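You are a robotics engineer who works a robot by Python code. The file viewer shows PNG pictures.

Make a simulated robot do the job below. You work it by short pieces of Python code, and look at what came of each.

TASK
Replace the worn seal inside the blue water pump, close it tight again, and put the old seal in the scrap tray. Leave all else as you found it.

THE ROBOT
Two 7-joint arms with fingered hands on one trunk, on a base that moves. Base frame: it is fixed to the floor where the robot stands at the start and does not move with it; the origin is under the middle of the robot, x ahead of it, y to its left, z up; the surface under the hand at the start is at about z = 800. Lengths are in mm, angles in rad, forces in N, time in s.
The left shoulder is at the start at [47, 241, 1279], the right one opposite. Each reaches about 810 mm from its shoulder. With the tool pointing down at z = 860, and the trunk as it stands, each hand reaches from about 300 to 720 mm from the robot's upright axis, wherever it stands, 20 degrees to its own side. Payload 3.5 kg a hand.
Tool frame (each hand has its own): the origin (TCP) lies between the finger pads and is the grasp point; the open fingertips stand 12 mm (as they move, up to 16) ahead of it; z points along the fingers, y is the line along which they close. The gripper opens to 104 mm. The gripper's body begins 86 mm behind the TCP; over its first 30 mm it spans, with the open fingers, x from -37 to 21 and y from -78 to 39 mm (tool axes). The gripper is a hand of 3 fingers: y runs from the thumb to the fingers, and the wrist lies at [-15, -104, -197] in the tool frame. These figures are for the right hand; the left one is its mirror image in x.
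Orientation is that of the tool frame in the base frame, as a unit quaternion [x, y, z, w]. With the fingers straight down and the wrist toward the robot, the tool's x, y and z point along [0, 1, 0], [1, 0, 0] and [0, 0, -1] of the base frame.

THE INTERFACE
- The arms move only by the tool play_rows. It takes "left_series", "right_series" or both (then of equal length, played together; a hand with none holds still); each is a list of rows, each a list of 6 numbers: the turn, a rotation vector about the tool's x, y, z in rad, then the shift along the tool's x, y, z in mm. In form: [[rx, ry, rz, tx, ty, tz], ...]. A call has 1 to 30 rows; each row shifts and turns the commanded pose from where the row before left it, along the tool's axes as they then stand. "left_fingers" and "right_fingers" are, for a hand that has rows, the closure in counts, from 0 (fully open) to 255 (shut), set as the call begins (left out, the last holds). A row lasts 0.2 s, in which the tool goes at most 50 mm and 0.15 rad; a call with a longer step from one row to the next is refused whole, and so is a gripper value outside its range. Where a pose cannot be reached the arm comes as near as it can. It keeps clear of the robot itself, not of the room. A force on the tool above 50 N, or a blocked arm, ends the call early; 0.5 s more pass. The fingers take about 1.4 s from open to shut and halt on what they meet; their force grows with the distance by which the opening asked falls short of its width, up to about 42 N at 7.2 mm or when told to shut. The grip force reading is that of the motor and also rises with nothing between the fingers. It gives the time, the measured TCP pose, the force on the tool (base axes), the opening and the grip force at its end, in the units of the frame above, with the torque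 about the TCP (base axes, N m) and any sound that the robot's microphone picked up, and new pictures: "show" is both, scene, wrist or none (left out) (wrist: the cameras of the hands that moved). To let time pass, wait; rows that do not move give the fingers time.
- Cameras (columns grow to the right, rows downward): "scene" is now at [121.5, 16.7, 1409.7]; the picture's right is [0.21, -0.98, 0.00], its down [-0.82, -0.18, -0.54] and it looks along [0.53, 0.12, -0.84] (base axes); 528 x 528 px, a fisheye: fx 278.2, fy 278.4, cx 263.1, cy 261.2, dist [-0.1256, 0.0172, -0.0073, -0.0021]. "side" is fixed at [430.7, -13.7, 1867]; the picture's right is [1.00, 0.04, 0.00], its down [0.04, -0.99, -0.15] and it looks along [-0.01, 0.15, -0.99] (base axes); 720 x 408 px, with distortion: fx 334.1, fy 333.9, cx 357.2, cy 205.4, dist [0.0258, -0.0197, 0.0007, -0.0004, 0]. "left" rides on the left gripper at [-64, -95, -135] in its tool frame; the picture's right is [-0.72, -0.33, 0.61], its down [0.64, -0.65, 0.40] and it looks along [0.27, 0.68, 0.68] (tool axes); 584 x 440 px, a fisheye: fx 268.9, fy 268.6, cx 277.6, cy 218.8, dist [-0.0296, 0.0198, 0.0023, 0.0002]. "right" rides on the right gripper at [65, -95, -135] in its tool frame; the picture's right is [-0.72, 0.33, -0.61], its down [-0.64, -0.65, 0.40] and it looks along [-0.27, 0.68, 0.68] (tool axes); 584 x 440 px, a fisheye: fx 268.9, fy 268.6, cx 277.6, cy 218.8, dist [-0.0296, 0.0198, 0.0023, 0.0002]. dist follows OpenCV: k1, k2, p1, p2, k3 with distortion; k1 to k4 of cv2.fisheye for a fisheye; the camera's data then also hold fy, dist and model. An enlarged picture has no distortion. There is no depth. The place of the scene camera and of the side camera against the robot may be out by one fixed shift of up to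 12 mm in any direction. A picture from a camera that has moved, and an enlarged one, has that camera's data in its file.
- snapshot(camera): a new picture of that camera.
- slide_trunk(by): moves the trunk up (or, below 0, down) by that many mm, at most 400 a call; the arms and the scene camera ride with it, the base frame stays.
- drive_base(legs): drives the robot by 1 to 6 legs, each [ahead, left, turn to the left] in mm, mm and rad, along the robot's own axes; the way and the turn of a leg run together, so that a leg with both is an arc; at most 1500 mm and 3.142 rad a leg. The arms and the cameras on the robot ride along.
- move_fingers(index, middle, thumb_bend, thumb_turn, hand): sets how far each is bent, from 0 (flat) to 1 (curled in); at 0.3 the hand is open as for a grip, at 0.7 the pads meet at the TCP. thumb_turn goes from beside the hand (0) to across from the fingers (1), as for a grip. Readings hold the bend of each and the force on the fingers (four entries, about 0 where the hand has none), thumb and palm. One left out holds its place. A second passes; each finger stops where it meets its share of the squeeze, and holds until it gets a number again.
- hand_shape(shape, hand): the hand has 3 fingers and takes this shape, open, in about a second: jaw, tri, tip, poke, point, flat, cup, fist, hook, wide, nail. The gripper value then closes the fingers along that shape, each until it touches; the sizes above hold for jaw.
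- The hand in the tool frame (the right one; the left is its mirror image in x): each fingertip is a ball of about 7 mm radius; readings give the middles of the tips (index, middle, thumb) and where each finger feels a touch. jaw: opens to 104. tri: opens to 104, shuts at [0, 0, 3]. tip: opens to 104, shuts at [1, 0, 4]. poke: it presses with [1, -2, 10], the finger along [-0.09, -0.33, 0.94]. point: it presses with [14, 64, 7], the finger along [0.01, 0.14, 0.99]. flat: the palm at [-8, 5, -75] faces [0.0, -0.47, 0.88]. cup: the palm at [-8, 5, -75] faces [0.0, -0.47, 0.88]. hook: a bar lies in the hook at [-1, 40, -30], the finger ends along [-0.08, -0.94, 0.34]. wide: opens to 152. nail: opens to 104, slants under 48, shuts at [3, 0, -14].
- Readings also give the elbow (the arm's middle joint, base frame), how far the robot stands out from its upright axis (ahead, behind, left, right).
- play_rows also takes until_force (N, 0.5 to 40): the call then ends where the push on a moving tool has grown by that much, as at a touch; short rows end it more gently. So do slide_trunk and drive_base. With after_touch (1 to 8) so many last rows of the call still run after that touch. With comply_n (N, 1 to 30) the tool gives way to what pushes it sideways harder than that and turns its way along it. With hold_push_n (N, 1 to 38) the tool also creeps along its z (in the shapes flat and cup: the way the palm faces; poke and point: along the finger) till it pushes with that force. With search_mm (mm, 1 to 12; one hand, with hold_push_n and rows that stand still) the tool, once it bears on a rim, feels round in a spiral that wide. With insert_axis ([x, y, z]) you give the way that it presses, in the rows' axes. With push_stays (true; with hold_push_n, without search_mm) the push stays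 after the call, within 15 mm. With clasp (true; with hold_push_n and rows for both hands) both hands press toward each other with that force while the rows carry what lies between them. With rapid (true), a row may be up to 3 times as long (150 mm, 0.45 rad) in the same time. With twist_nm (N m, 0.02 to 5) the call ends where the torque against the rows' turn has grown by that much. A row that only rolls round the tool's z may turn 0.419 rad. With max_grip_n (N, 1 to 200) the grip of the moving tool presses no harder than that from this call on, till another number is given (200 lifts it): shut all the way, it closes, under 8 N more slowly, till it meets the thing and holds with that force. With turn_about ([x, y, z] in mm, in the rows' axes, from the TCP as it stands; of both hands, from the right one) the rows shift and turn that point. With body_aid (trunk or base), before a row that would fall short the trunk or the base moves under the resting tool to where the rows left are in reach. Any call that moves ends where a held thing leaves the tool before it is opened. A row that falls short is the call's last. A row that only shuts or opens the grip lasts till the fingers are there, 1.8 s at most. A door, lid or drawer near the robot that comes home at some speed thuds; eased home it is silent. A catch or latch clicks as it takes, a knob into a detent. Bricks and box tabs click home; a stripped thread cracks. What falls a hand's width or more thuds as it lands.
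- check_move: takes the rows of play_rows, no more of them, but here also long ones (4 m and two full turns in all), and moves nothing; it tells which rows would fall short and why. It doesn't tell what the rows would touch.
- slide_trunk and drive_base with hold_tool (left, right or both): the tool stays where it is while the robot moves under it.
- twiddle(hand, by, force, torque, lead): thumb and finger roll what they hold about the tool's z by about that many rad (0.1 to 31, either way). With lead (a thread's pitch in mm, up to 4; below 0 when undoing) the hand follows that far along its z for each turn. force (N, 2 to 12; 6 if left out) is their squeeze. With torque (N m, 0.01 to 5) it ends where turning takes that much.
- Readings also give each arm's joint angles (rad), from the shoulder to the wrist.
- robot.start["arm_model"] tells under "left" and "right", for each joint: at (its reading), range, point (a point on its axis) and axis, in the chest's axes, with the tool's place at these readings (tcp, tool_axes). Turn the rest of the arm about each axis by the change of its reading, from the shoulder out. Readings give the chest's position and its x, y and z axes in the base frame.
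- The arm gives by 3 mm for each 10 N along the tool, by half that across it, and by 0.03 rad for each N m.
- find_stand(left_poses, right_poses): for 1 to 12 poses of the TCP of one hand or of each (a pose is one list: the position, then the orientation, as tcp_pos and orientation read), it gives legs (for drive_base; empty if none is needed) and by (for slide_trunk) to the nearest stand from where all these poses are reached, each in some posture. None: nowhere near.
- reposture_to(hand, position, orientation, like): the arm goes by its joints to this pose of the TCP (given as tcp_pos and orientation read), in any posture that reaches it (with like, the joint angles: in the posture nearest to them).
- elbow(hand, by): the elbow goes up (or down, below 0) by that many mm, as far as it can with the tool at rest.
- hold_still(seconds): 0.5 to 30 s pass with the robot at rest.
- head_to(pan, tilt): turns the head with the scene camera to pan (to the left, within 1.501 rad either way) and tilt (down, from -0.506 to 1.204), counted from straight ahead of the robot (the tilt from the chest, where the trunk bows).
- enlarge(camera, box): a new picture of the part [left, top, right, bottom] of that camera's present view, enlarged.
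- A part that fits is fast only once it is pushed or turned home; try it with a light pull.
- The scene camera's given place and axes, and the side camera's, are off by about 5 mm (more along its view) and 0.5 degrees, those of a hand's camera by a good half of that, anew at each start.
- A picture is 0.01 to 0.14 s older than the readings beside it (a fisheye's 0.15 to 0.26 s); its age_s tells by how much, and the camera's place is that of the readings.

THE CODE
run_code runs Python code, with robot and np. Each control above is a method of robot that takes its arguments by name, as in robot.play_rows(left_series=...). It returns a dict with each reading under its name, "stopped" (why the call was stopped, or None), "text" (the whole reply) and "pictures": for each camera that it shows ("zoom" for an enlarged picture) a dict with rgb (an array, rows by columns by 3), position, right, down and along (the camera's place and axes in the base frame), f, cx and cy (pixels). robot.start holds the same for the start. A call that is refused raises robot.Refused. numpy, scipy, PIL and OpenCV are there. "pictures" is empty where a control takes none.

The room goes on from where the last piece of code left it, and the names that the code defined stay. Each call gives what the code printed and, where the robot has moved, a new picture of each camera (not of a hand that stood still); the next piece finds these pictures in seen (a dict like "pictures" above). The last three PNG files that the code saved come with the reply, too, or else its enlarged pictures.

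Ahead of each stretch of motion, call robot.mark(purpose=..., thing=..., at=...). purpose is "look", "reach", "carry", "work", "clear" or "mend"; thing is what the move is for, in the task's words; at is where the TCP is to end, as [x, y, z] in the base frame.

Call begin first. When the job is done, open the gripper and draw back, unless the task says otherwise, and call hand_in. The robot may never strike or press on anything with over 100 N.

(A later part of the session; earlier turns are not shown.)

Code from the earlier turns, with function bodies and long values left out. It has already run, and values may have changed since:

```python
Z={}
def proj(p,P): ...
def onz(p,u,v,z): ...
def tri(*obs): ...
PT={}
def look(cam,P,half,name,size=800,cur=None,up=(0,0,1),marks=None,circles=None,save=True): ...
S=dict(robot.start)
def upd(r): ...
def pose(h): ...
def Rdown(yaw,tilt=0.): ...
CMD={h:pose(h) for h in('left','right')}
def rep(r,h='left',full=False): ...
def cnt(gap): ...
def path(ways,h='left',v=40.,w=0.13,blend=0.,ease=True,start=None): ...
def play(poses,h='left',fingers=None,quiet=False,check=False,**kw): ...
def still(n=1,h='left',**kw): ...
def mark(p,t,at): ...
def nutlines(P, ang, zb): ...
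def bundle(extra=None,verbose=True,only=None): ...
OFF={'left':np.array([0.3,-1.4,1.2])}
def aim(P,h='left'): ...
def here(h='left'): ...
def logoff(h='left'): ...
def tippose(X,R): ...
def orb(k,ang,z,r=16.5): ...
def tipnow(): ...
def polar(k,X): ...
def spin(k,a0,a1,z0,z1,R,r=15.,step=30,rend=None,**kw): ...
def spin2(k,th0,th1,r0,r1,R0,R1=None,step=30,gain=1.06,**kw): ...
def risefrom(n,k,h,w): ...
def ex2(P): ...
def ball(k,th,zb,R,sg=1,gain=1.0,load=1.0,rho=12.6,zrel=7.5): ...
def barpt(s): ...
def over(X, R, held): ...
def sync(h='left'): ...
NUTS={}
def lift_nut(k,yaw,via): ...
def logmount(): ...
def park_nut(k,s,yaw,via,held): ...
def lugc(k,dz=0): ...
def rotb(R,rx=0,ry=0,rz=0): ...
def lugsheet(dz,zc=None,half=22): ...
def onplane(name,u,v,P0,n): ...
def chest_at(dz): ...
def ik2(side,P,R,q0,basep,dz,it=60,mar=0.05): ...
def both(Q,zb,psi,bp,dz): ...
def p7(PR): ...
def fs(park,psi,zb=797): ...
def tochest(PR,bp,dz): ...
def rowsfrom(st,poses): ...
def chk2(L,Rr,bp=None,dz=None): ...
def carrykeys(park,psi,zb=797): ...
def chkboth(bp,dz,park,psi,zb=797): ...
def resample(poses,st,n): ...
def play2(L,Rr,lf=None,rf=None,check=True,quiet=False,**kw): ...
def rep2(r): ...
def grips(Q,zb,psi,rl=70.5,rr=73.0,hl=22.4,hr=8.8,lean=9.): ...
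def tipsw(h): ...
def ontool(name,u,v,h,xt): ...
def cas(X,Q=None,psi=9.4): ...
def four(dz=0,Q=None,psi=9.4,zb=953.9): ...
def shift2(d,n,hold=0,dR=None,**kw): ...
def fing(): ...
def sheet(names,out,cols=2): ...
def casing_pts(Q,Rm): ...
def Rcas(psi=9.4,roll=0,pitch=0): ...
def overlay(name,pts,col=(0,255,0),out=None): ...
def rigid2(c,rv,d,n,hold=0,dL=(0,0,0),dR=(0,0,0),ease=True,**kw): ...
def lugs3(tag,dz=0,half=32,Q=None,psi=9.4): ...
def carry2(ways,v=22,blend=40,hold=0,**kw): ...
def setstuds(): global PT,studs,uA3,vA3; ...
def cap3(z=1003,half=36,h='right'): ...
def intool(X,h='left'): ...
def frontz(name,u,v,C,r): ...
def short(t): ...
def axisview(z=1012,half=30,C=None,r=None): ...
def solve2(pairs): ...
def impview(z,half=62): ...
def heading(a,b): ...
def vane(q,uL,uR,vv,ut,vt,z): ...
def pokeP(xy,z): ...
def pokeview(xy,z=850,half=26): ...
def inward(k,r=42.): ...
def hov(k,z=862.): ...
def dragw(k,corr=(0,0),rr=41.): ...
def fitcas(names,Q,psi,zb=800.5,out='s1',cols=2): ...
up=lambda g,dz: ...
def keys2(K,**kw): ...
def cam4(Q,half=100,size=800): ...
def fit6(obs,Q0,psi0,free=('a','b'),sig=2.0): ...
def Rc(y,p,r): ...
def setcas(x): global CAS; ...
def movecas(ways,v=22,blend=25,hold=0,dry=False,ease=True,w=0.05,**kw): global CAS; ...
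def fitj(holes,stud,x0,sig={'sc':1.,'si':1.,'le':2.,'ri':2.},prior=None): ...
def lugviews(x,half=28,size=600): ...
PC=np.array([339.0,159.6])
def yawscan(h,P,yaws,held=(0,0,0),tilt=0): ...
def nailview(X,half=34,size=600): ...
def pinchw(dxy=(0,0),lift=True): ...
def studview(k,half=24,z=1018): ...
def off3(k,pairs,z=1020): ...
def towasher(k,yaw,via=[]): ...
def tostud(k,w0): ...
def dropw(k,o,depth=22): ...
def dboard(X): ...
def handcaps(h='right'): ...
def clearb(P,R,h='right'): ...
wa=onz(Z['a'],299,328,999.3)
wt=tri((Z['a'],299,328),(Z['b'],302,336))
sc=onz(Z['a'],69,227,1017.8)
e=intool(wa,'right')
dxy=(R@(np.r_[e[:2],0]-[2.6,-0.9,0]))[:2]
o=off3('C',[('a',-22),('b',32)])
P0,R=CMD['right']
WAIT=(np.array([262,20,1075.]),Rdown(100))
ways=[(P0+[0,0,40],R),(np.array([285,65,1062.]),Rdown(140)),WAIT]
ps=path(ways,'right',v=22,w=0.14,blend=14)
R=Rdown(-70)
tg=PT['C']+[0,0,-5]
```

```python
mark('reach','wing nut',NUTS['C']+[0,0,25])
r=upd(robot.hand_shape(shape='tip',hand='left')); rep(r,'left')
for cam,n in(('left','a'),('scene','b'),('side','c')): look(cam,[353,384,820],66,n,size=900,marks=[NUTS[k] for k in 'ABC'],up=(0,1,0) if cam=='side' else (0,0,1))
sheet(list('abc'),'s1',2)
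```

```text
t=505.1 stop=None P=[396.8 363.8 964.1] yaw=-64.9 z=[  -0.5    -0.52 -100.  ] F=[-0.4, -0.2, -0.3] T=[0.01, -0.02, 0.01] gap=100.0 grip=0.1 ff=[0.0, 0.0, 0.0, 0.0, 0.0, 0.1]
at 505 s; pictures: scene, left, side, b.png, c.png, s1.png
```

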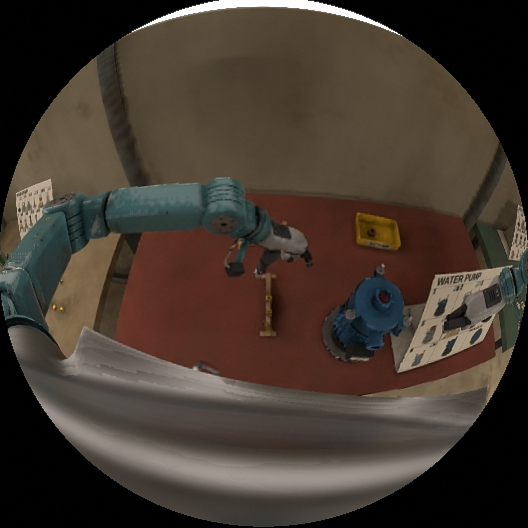

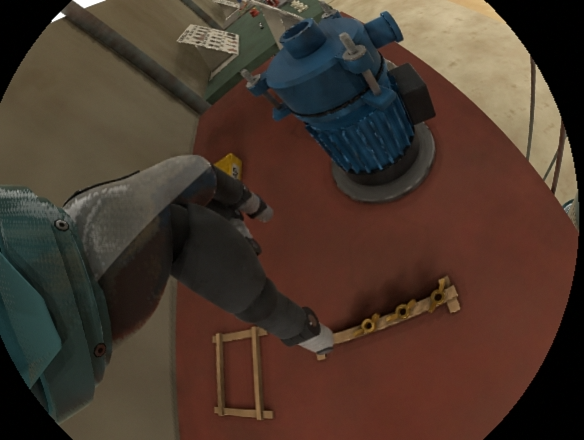

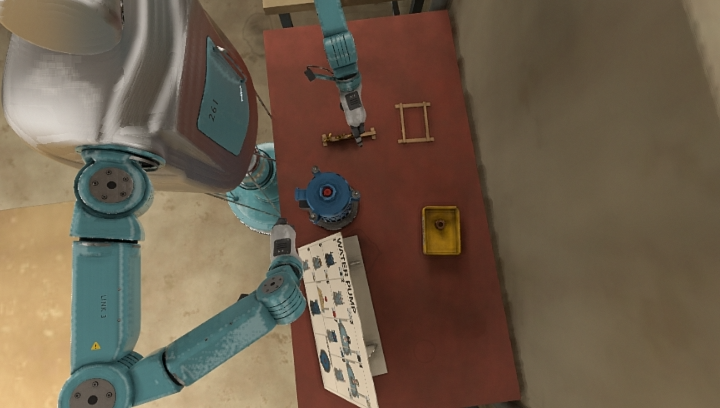

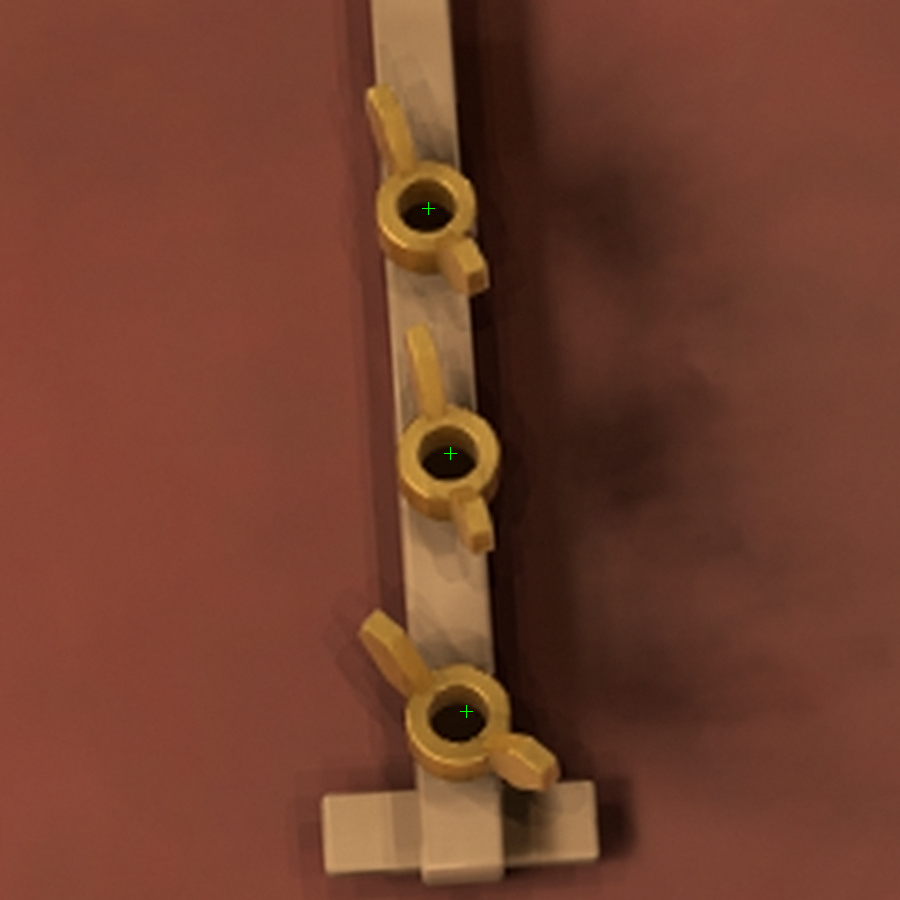

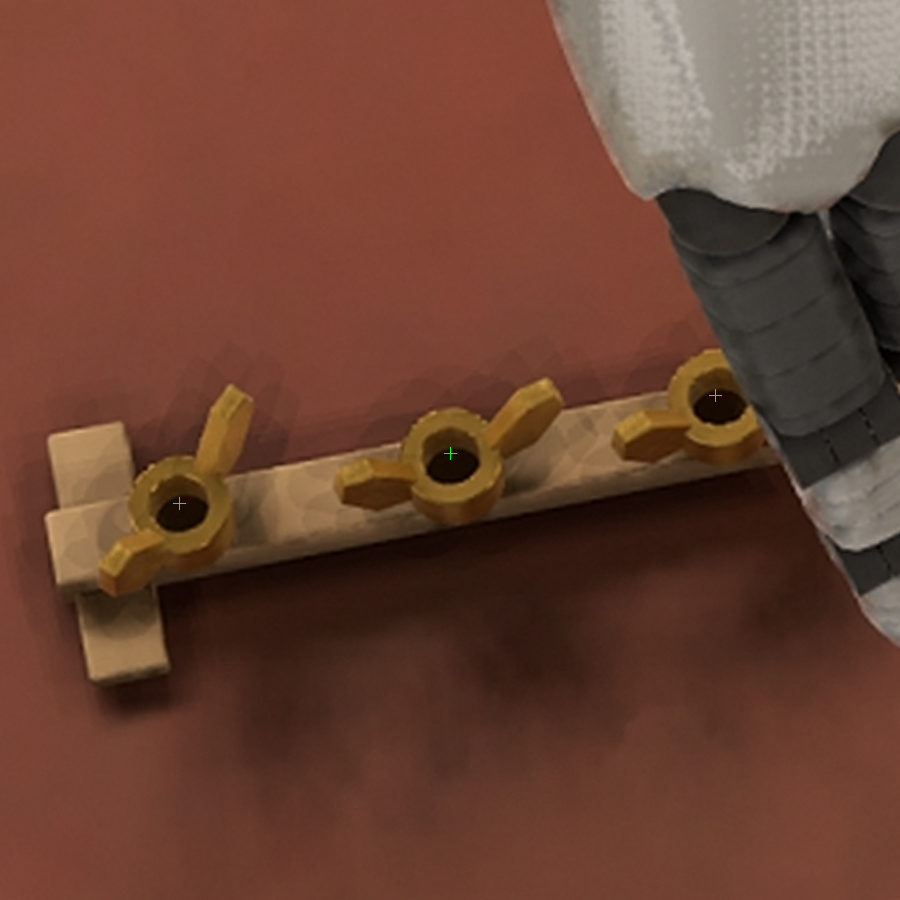

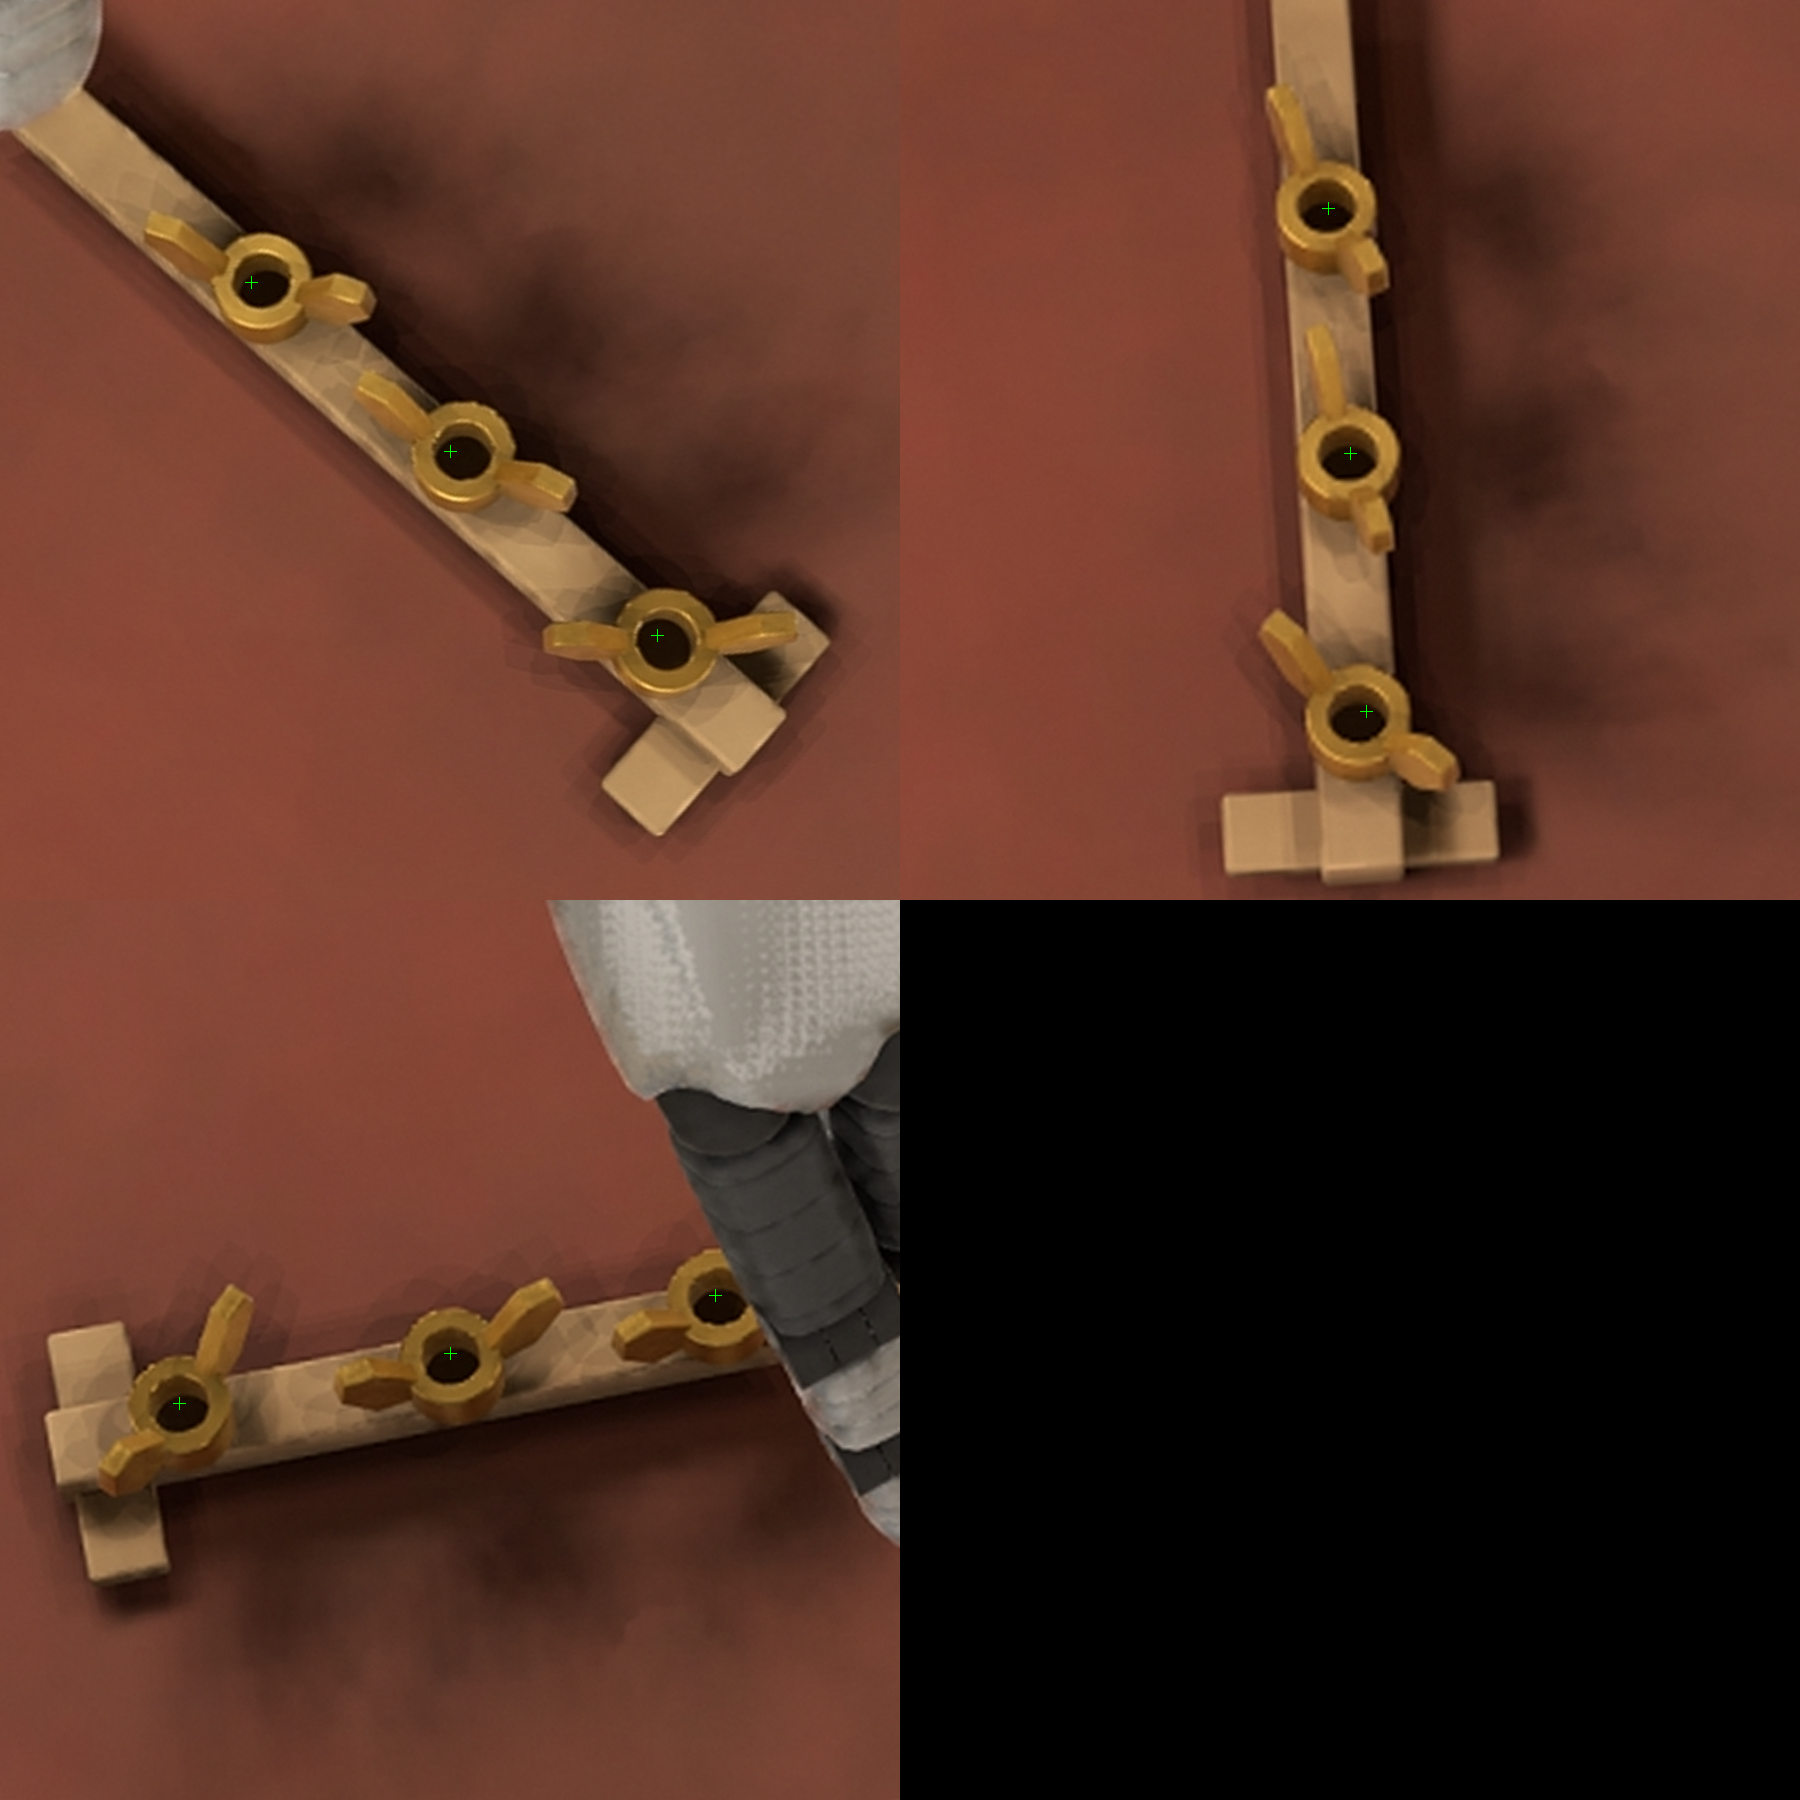

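```python
WG={}
for k,(a,b,c) in dict(C=((377,98),(473,278),(427,205)),A=((416,333),(483,540),(449,452)),B=((372,622),(548,774),(458,713))).items():
    p,q=onz(Z['b'],*a,828),onz(Z['b'],*b,828); WG[k]=heading(q,p); print(k,round(WG[k],1),onz(Z['b'],*c,818.3),(p+q)/2)
print(onz(Z['a'],262,279,818.3),onz(Z['a'],464,448,818.3),onz(Z['a'],665,639,818.3))
NUTS['B']=np.array([313.0,377.3,818.5])
HN=np.array([-0.5,-0.9,0])
def tonut(k,via=[]):
    R=Rdown(WG[k]-90); T=np.r_[(NUTS[k]-R@HN)[:2],0]-OFF['left']*[1,1,0]; T[2]=843
    mark('reach','wing nut',np.r_[T[:2],817.5])
    ps=path(via+[(T+[0,0,35],R),(T,R)],'left',v=35,blend=22)
    r=play(ps+[ps[-1]]*2,'left',fingers=cnt(29),check=True,max_grip_n=5); print(S['left_fingertips'])
    t=[tipsw('left')[i] for i in(0,2)]
    for cam,n in(('left','a'),('scene','b')): look(cam,NUTS[k]+[0,0,8],34,n,size=700,marks=t)
    sheet(list('ab'),'s1',2)
OFF['left']=np.array([1.5,-1.2,0])
tonut('C')
```

```text
C 33.1 [392.57 392.42 818.3 ] [390.91 392.52 828.  ]
A 23.9 [353.28 384.11 818.3 ] [351.94 383.91 828.  ]
B 54.8 [313.28 377.74 818.3 ] [312.31 377.43 828.  ]
[391.53 390.5  818.3 ] [352.25 381.89 818.3 ] [312.2  375.75 818.3 ]
t=507.2 stop=None P=[392.2 392.6 840.8] yaw=-56.8 z=[  -0.44    0.08 -100.  ] F=[0.5, -0.2, -0.1] T=[-0.01, 0.0, 0.01] gap=26.6 grip=0.0 ff=[0.0, 0.0, 0.0, 0.0, 0.0, 0.0]
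    left joints allow a turn about the tool's z of: [0.175, -2.094]
    left_mean force [0.14, 0.2, -0.19]
[[-0.3, 21.8, 4.0], [9.5, -4.3, -47.0], [0.1, -21.1, 2.6]]
at 507 s; pictures: scene, left, side, a.png, b.png, s1.png
```

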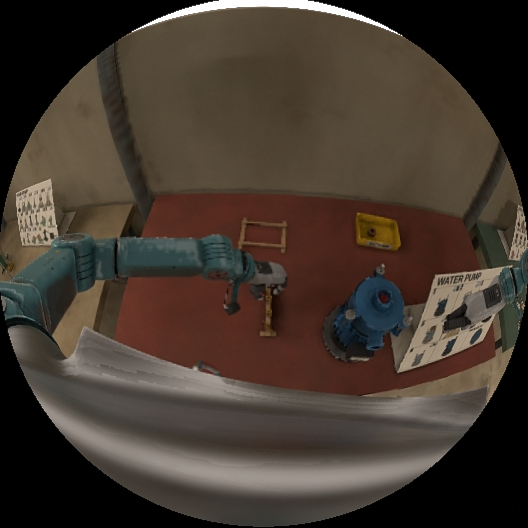

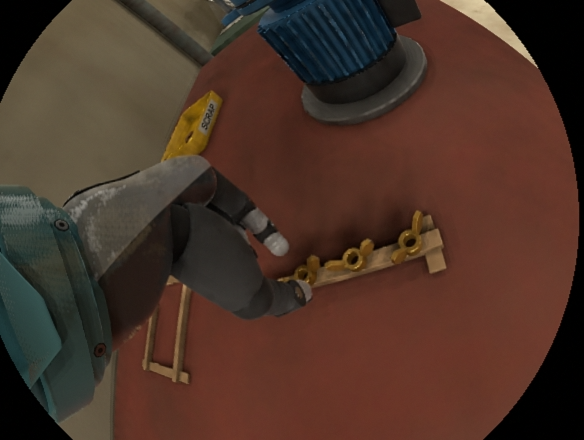

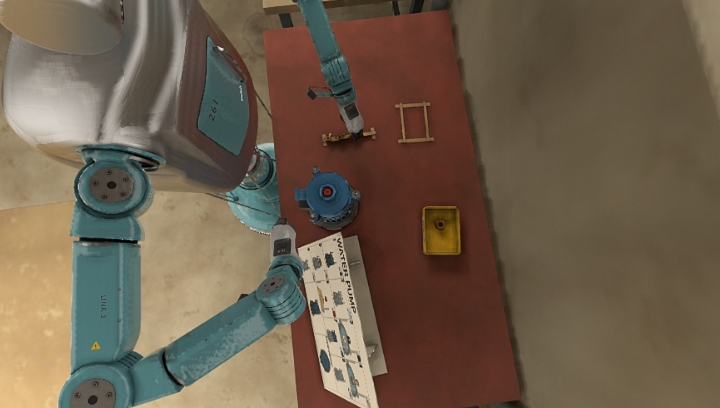

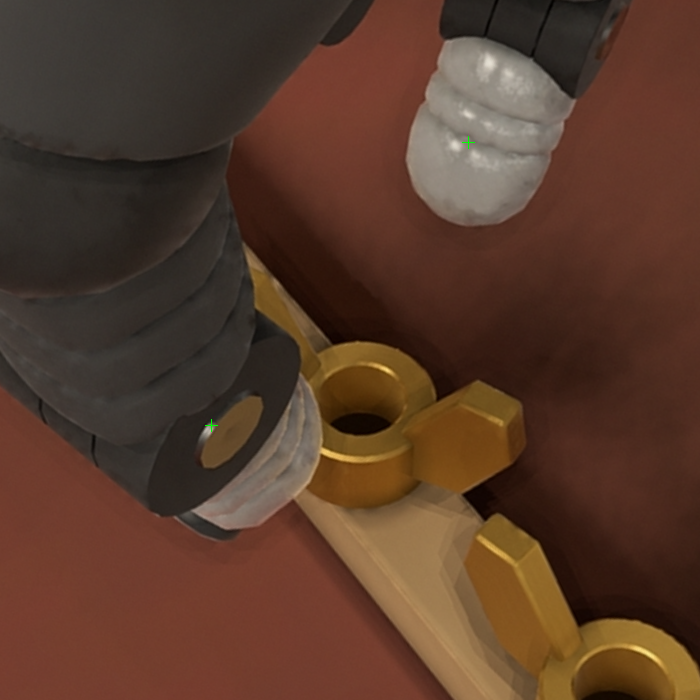

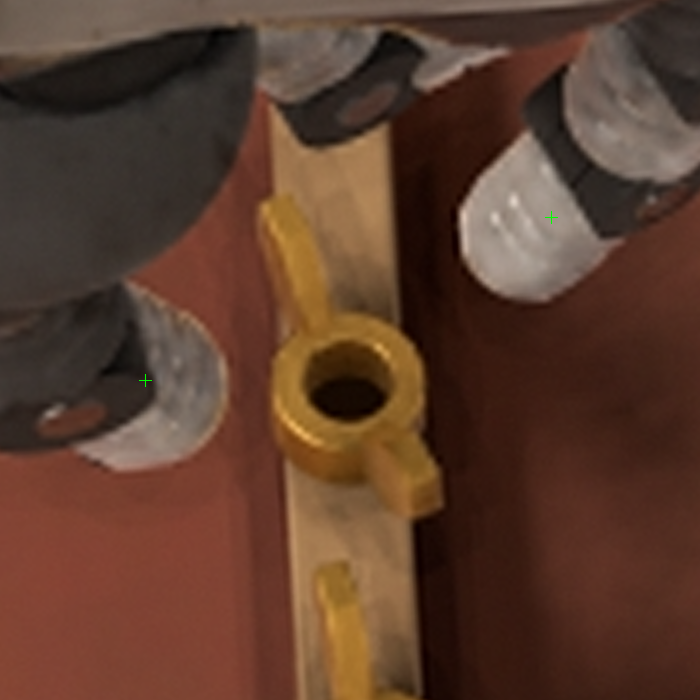

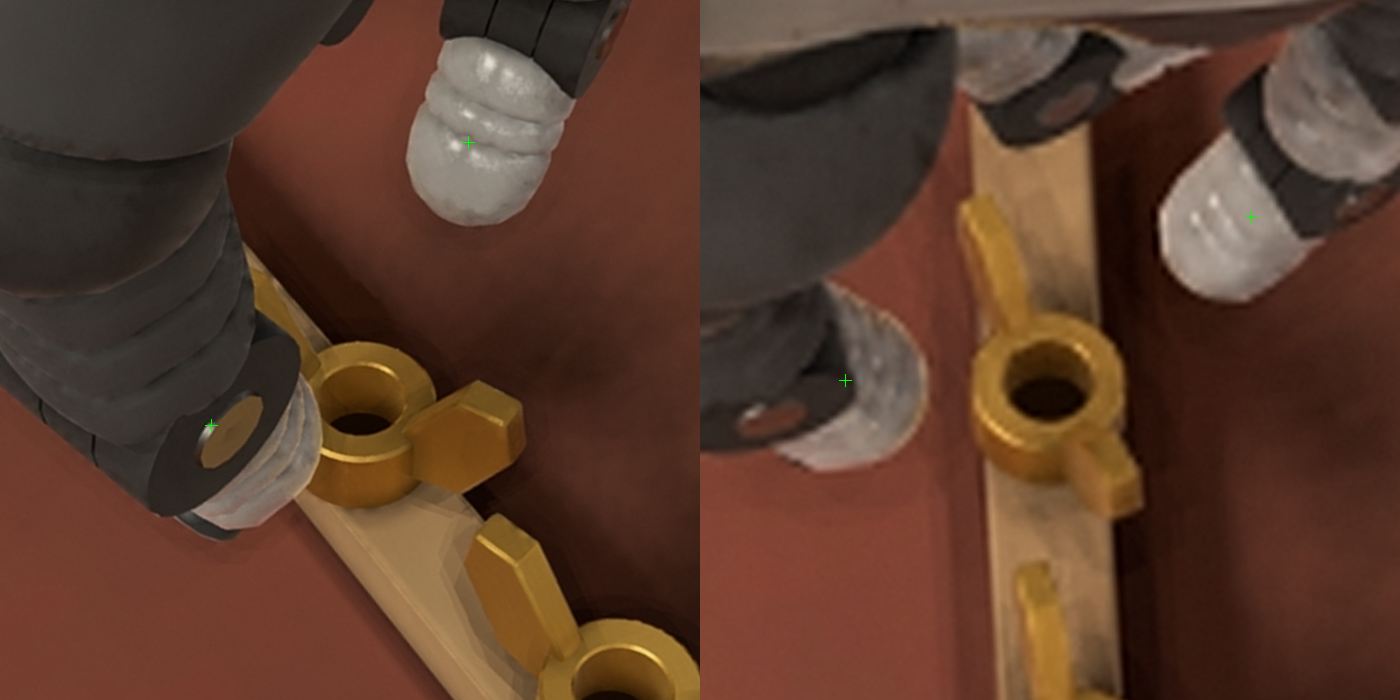

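```python
a=onz(Z['a'],361,398,818.3); b=onz(Z['b'],348,380,818.3); t=tri((Z['a'],361,398),(Z['b'],348,380))
print(a,b,t); print(intool(a),intool(b),intool(t[0]),CMD['left'][0])
```

```text
[391.77 391.01 818.3 ] [392.54 392.41 818.3 ] (array([390.84, 391.95, 820.65]), [0.63, 0.63])
[-1.15  1.16 22.5 ] [ 0.25  0.42 22.5 ] [-1.43 -0.14 20.15] [391.39 392.9  843.  ]
at 507 s; pictures: none, as the robot has not moved
```

```python
def picknut(k,e=(0,0),dz=24.3):
    P0,R=CMD['left']; T=P0+R@np.r_[e,0]; T[2]=P0[2]-dz
    mark('reach','wing nut',T)
    r=play(path([(T+[0,0,15],R),(T,R)],'left',v=8,blend=4),'left',quiet=True)
    r=still(2,'left',fingers=255,max_grip_n=6); print('   ',S['left_fingertips'])
    return r
def carrynut(k,yaw,via):
    P0,R0=CMD['left']; R=Rdown(yaw); T=np.r_[(PT[k]-R@HN)[:2]-OFFS[:2],1031.-OFFS[2]]
    mark('carry','wing nut',T)
    ps=[(P0+[0,0,4],R0)]+path([(P0+[0,0,60],R0)]+via+[(T+[0,0,22],R),(T,R)],'left',v=38,blend=26,start=(P0+[0,0,4],R0))
    print(len(ps),[(round(p[0][1]),round(p[0][2])) for p in ps])
    r=play(ps+[ps[-1]]*2,'left',check=True); nutv(k,1022)
def nutv(k,z,half=26):
    for cam,n in(('left','a'),('right','b'),('scene','c')): look(cam,[PT[k][0],PT[k][1],z],half,n,size=600)
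    sheet(list('abc'),'s1',3)
OFFS=np.array([1.,-2.,1.5])
r=picknut('C',(0,0.8))
if 8<S['left_finger_gap']<18:
    carrynut('C',-42,[(np.array([365,330,1035.]),Rdown(-55)),(np.array([330,200,1062.]),Rdown(-48))])
```

```text
t=510.4 stop=None P=[392.8 392.1 817.5] yaw=-56.8 z=[  -0.44    0.08 -100.  ] F=[-0.2, 0.6, 0.8] T=[-0.02, 0.01, 0.0] gap=6.5 grip=3.2 ff=[3.6, 0.1, 0.0, 0.1, 3.8, 0.0]
    left joints allow a turn about the tool's z of: [0.175, -1.92]
    left_mean force [-0.17, -0.1, 0.26]
    left_touch [[1.4, 5.2, 4.5], None, [1.7, -8.3, 2.5]]
    [[-0.1, 10.8, 4.6], [8.9, -3.9, -52.6], [0.3, -14.3, 3.0]]
at 510 s; pictures: scene, left, side
```

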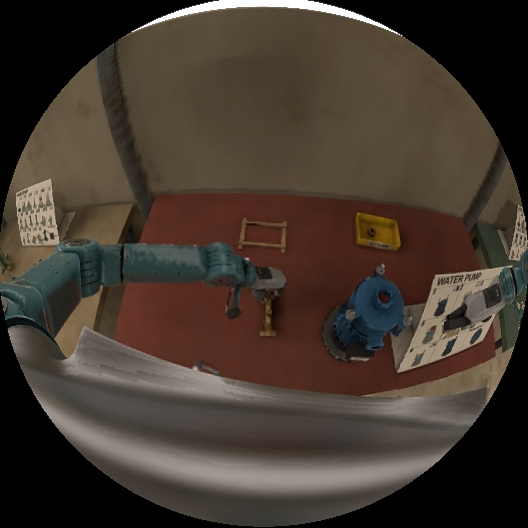

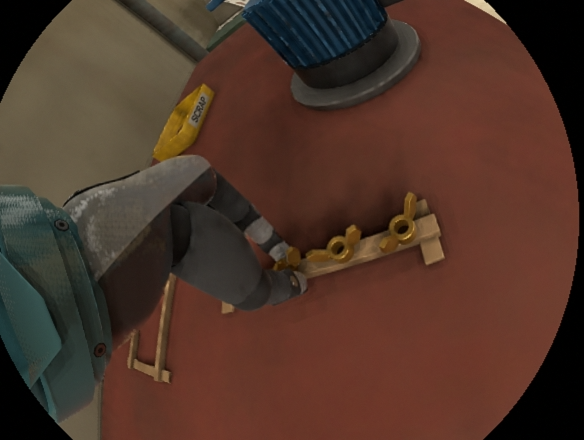

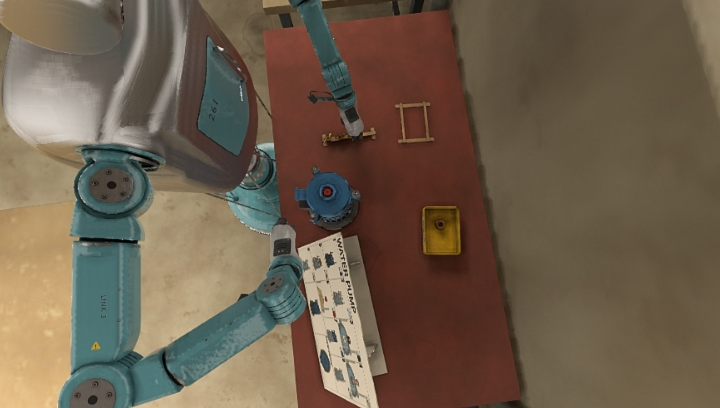

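```python
for cam,n in(('left','a'),('scene','b')): look(cam,NUTS['C'],30,n,size=700)
sheet(list('ab'),'s1',2)
```

```text
at 510 s; pictures: a.png, b.png, s1.png
```

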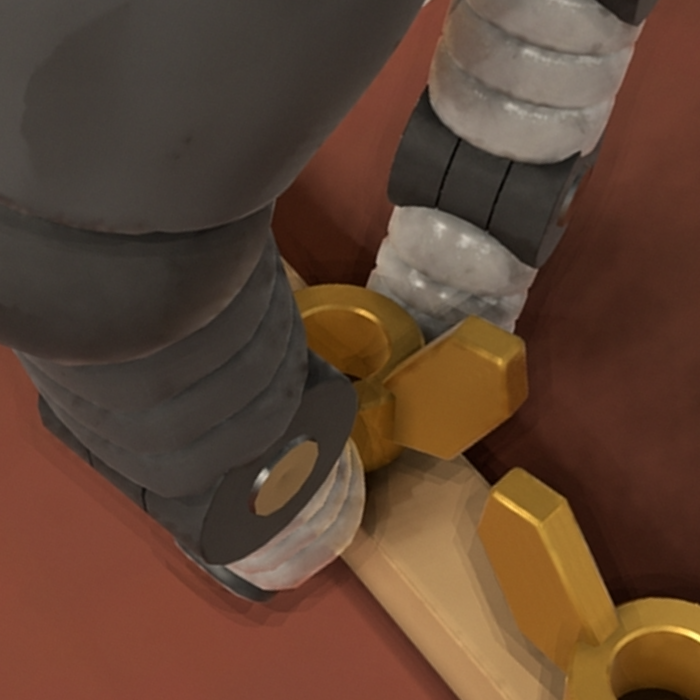

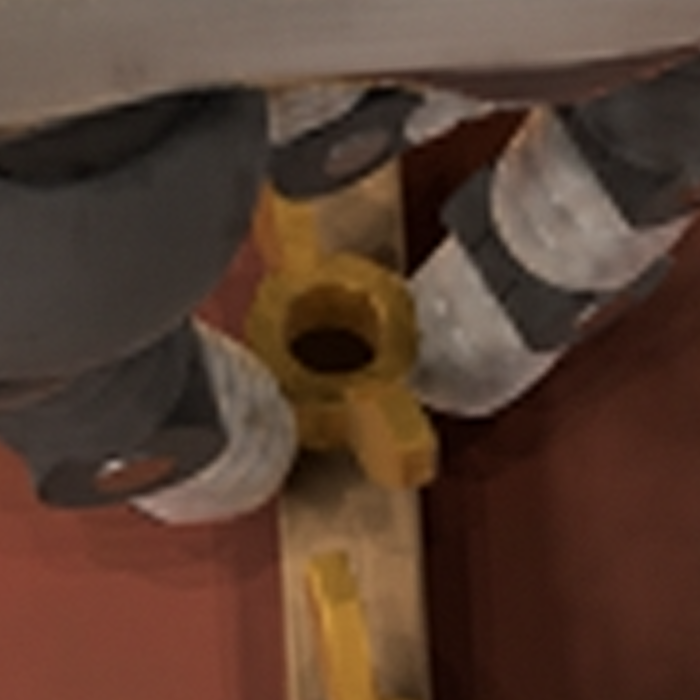

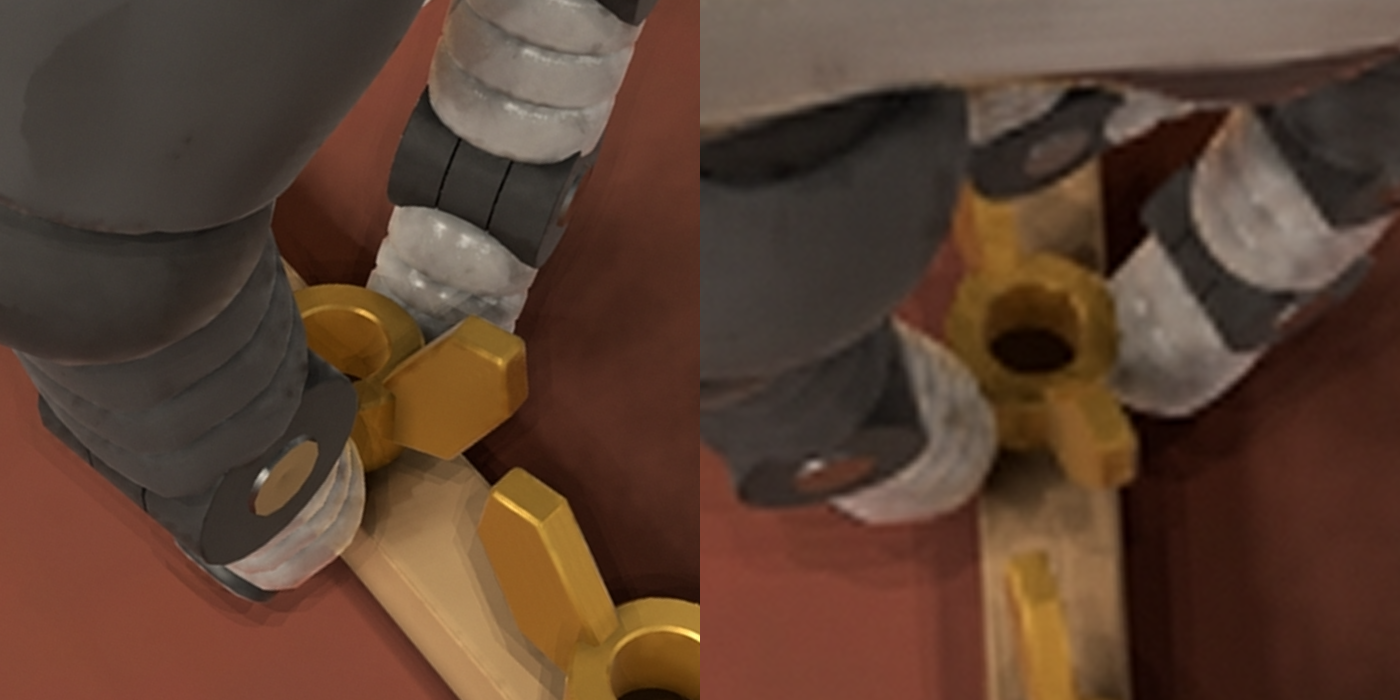

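```python
carrynut('C',-42,[(np.array([365,330,1035.]),Rdown(-55)),(np.array([330,200,1062.]),Rdown(-48))])
```

```text
16 [(392, 823), (392, 835), (392, 860), (385, 896), (372, 930), (358, 964), (345, 998), (327, 1029), (295, 1042), (260, 1050), (225, 1057), (189, 1060), (153, 1057), (118, 1053), (97, 1042), (97, 1030)]
t=514.3 stop=None P=[ 305.4   96.4 1027.8] yaw=-42.1 z=[  -0.26    0.1  -100.  ] F=[-0.4, -0.7, 0.7] T=[-0.01, -0.03, 0.0] gap=8.6 grip=3.8 ff=[3.7, 0.0, 0.1, 0.1, 3.7, 0.0]
    left joints allow a turn about the tool's z of: [1.571, -0.349]
    left_mean force [-0.26, -0.3, -0.77]
    left_touch [[0.9, 5.7, 3.6], None, [1.7, -7.9, 3.6]]
at 514 s; pictures: scene, left, side, b.png, c.png, s1.png
```

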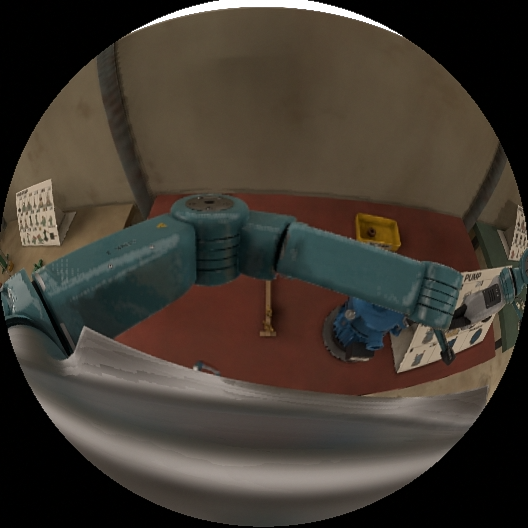

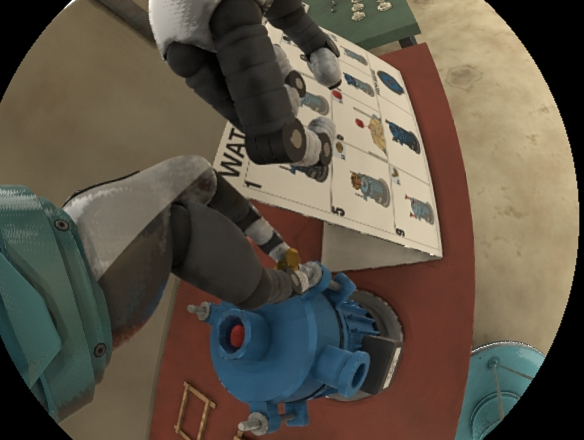

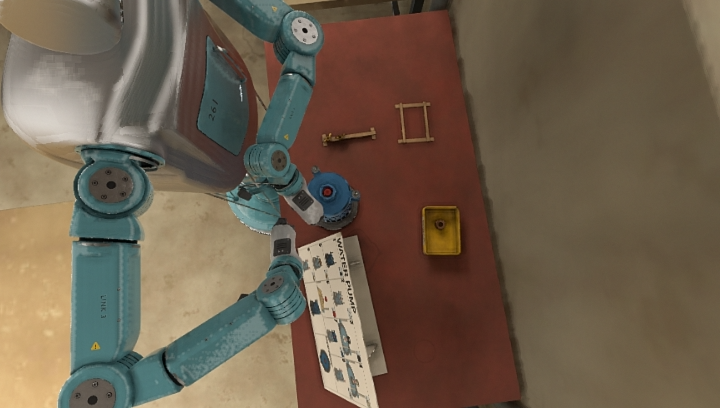

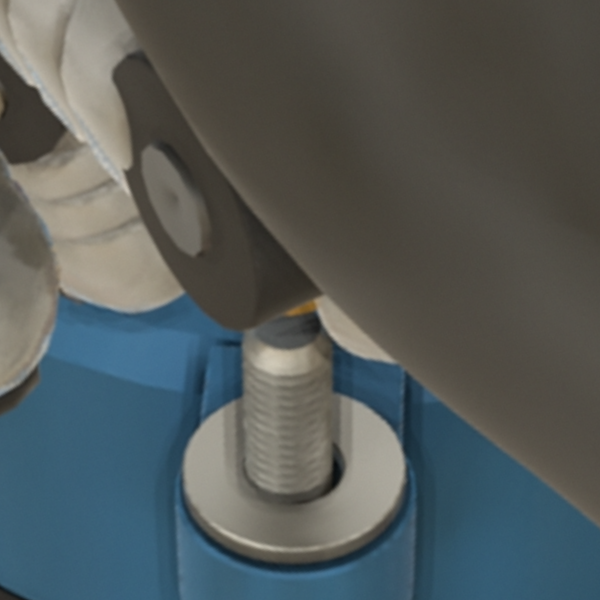

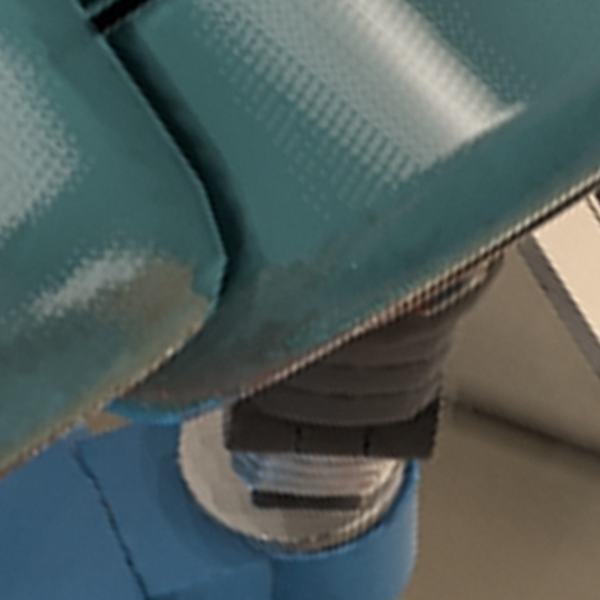

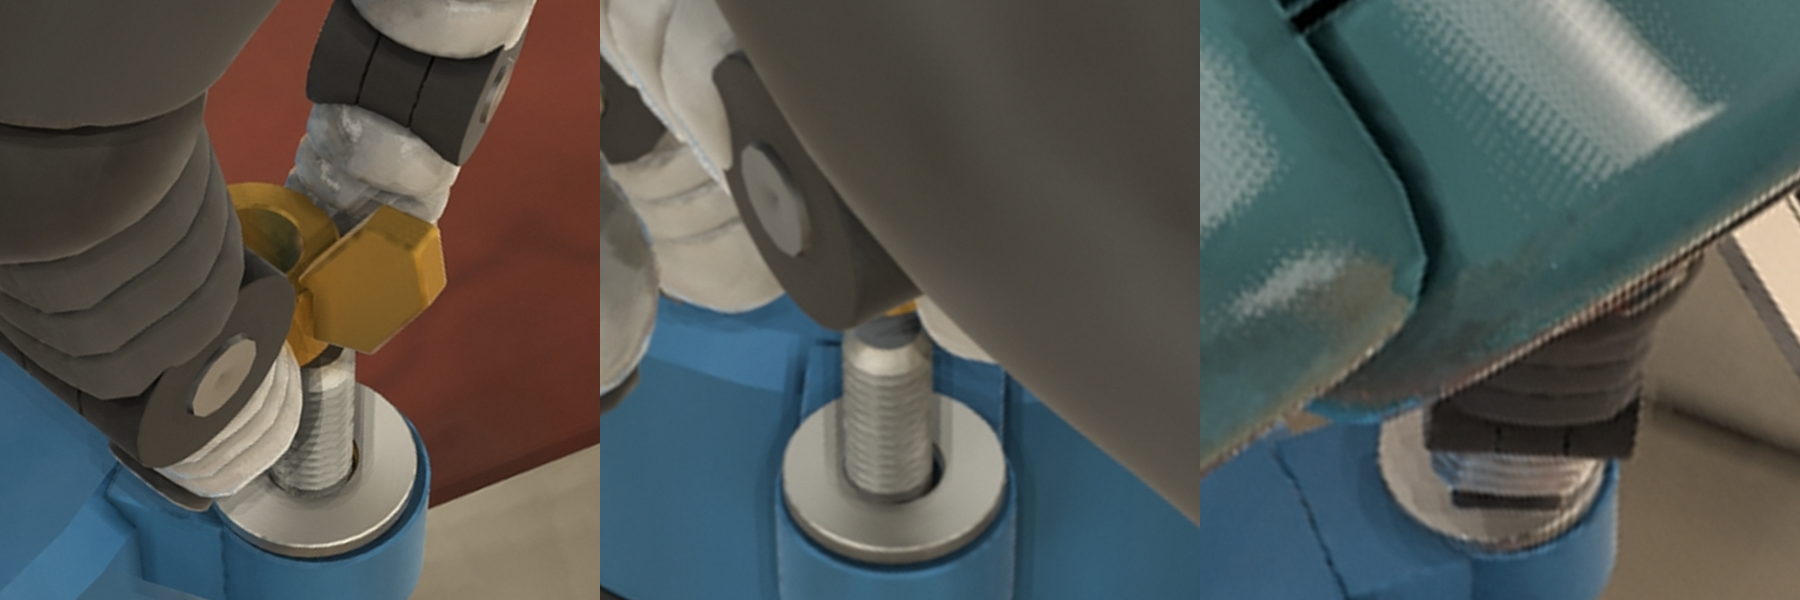

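```python
p0=robot.snapshot(camera='right')['pictures']['right']
Pn,Rn=pose('right')
def uvat(P,R,X):
    Xt=R.T@(np.array(X)-P); return proj(p0,Pn+Rn@Xt)
for P,y,t in [((262,20,1075),100,0),((275,-10,1075),75,0),((300,-20,1075),70,0),((290,-30,1060),65,0),((280,-20,1040),70,0),((300,-10,1050),75,0),((295,-10,1030),70,0)]:
    R=Rdown(y,t); cam=np.array(P)+R@[65,-95,-135]
    ok=robot.check_move(right_series=rowsfrom(pose('right'),[(np.array(P,float),R)]))['text'].split('\n')[0][:40]
    print(P,y,[uvat(np.array(P,float),R,PT[k]+[0,0,8]).round().tolist() for k in 'CAB'],'head',[round(heading(cam,PT[k])) for k in 'CAB'],min(clearb(np.array(P,float),R)),ok)
print(S['left_fingertips'])
```

```text
(262, 20, 1075) 100 [[303.0, 265.0], [373.0, 290.0], [337.0, 202.0]] head [64, 51, 74] 112 every row is in reach
(275, -10, 1075) 75 [[278.0, 204.0], [345.0, 206.0], [289.0, 133.0]] head [57, 47, 70] 116 every row is in reach
(300, -20, 1075) 70 [[252.0, 180.0], [325.0, 181.0], [263.0, 111.0]] head [62, 50, 73] 98 every row is in reach
(290, -30, 1060) 65 [[261.0, 164.0], [328.0, 163.0], [264.0, 95.0]] head [59, 48, 70] 102 every row is in reach
(280, -20, 1040) 70 [[289.0, 171.0], [354.0, 175.0], [292.0, 102.0]] head [57, 48, 70] 96 every row is in reach
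(300, -10, 1050) 75 [[273.0, 180.0], [347.0, 189.0], [287.0, 111.0]] head [63, 51, 74] 82 every row is in reach
(295, -10, 1030) 70 [[283.0, 166.0], [353.0, 172.0], [287.0, 95.0]] head [60, 48, 72] 77 every row is in reach
[[-0.7, 9.2, 4.0], [9.1, -3.0, -54.3], [-0.9, -14.1, 2.5]]
at 514 s; pictures: scene, side
```

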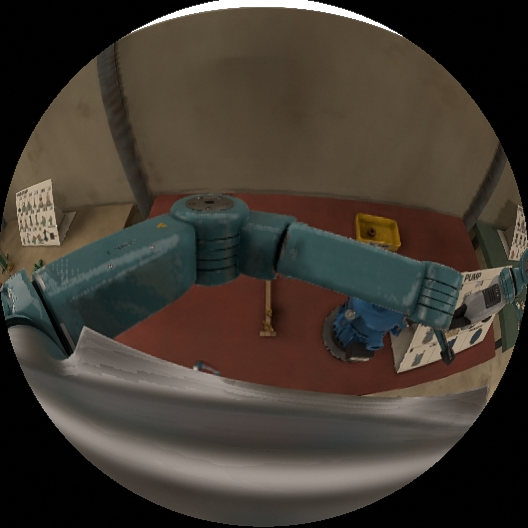

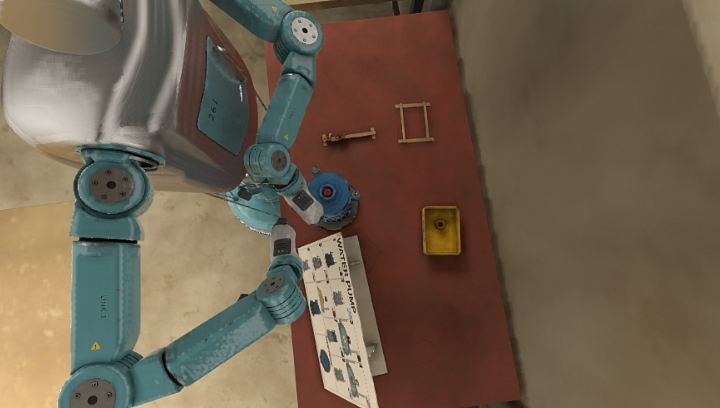

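```python
WAIT=(np.array([290,-42,1050.]),Rdown(60))
print([uvat(*WAIT,PT[k]+[0,0,8]).round().tolist() for k in 'CAB'],min(clearb(*WAIT)))
mark('look','wing nut',WAIT[0])
ps=path([WAIT],'right',v=20,w=0.14)
r=play(ps+[ps[-1]]*2,'right',check=True)
nutv('C',1022)
```

```text
[[257.0, 145.0], [322.0, 142.0], [254.0, 77.0]] 99
t=516.1 stop=None P=[ 291.2  -43.3 1049.4] yaw=60.0 z=[   0.16    0.58 -100.  ] F=[-0.2, 0.3, 0.0] T=[0.0, 0.0, -0.03] gap=29.2 grip=0.1 ff=[0.0, 0.0, 0.1, 0.1, 0.1, 0.0]
    right joints allow a turn about the tool's z of: [0.349, -2.967]
    right_mean force [-0.14, 0.48, -0.08]
at 516 s; pictures: scene, right, side, b.png, c.png, s1.png
```

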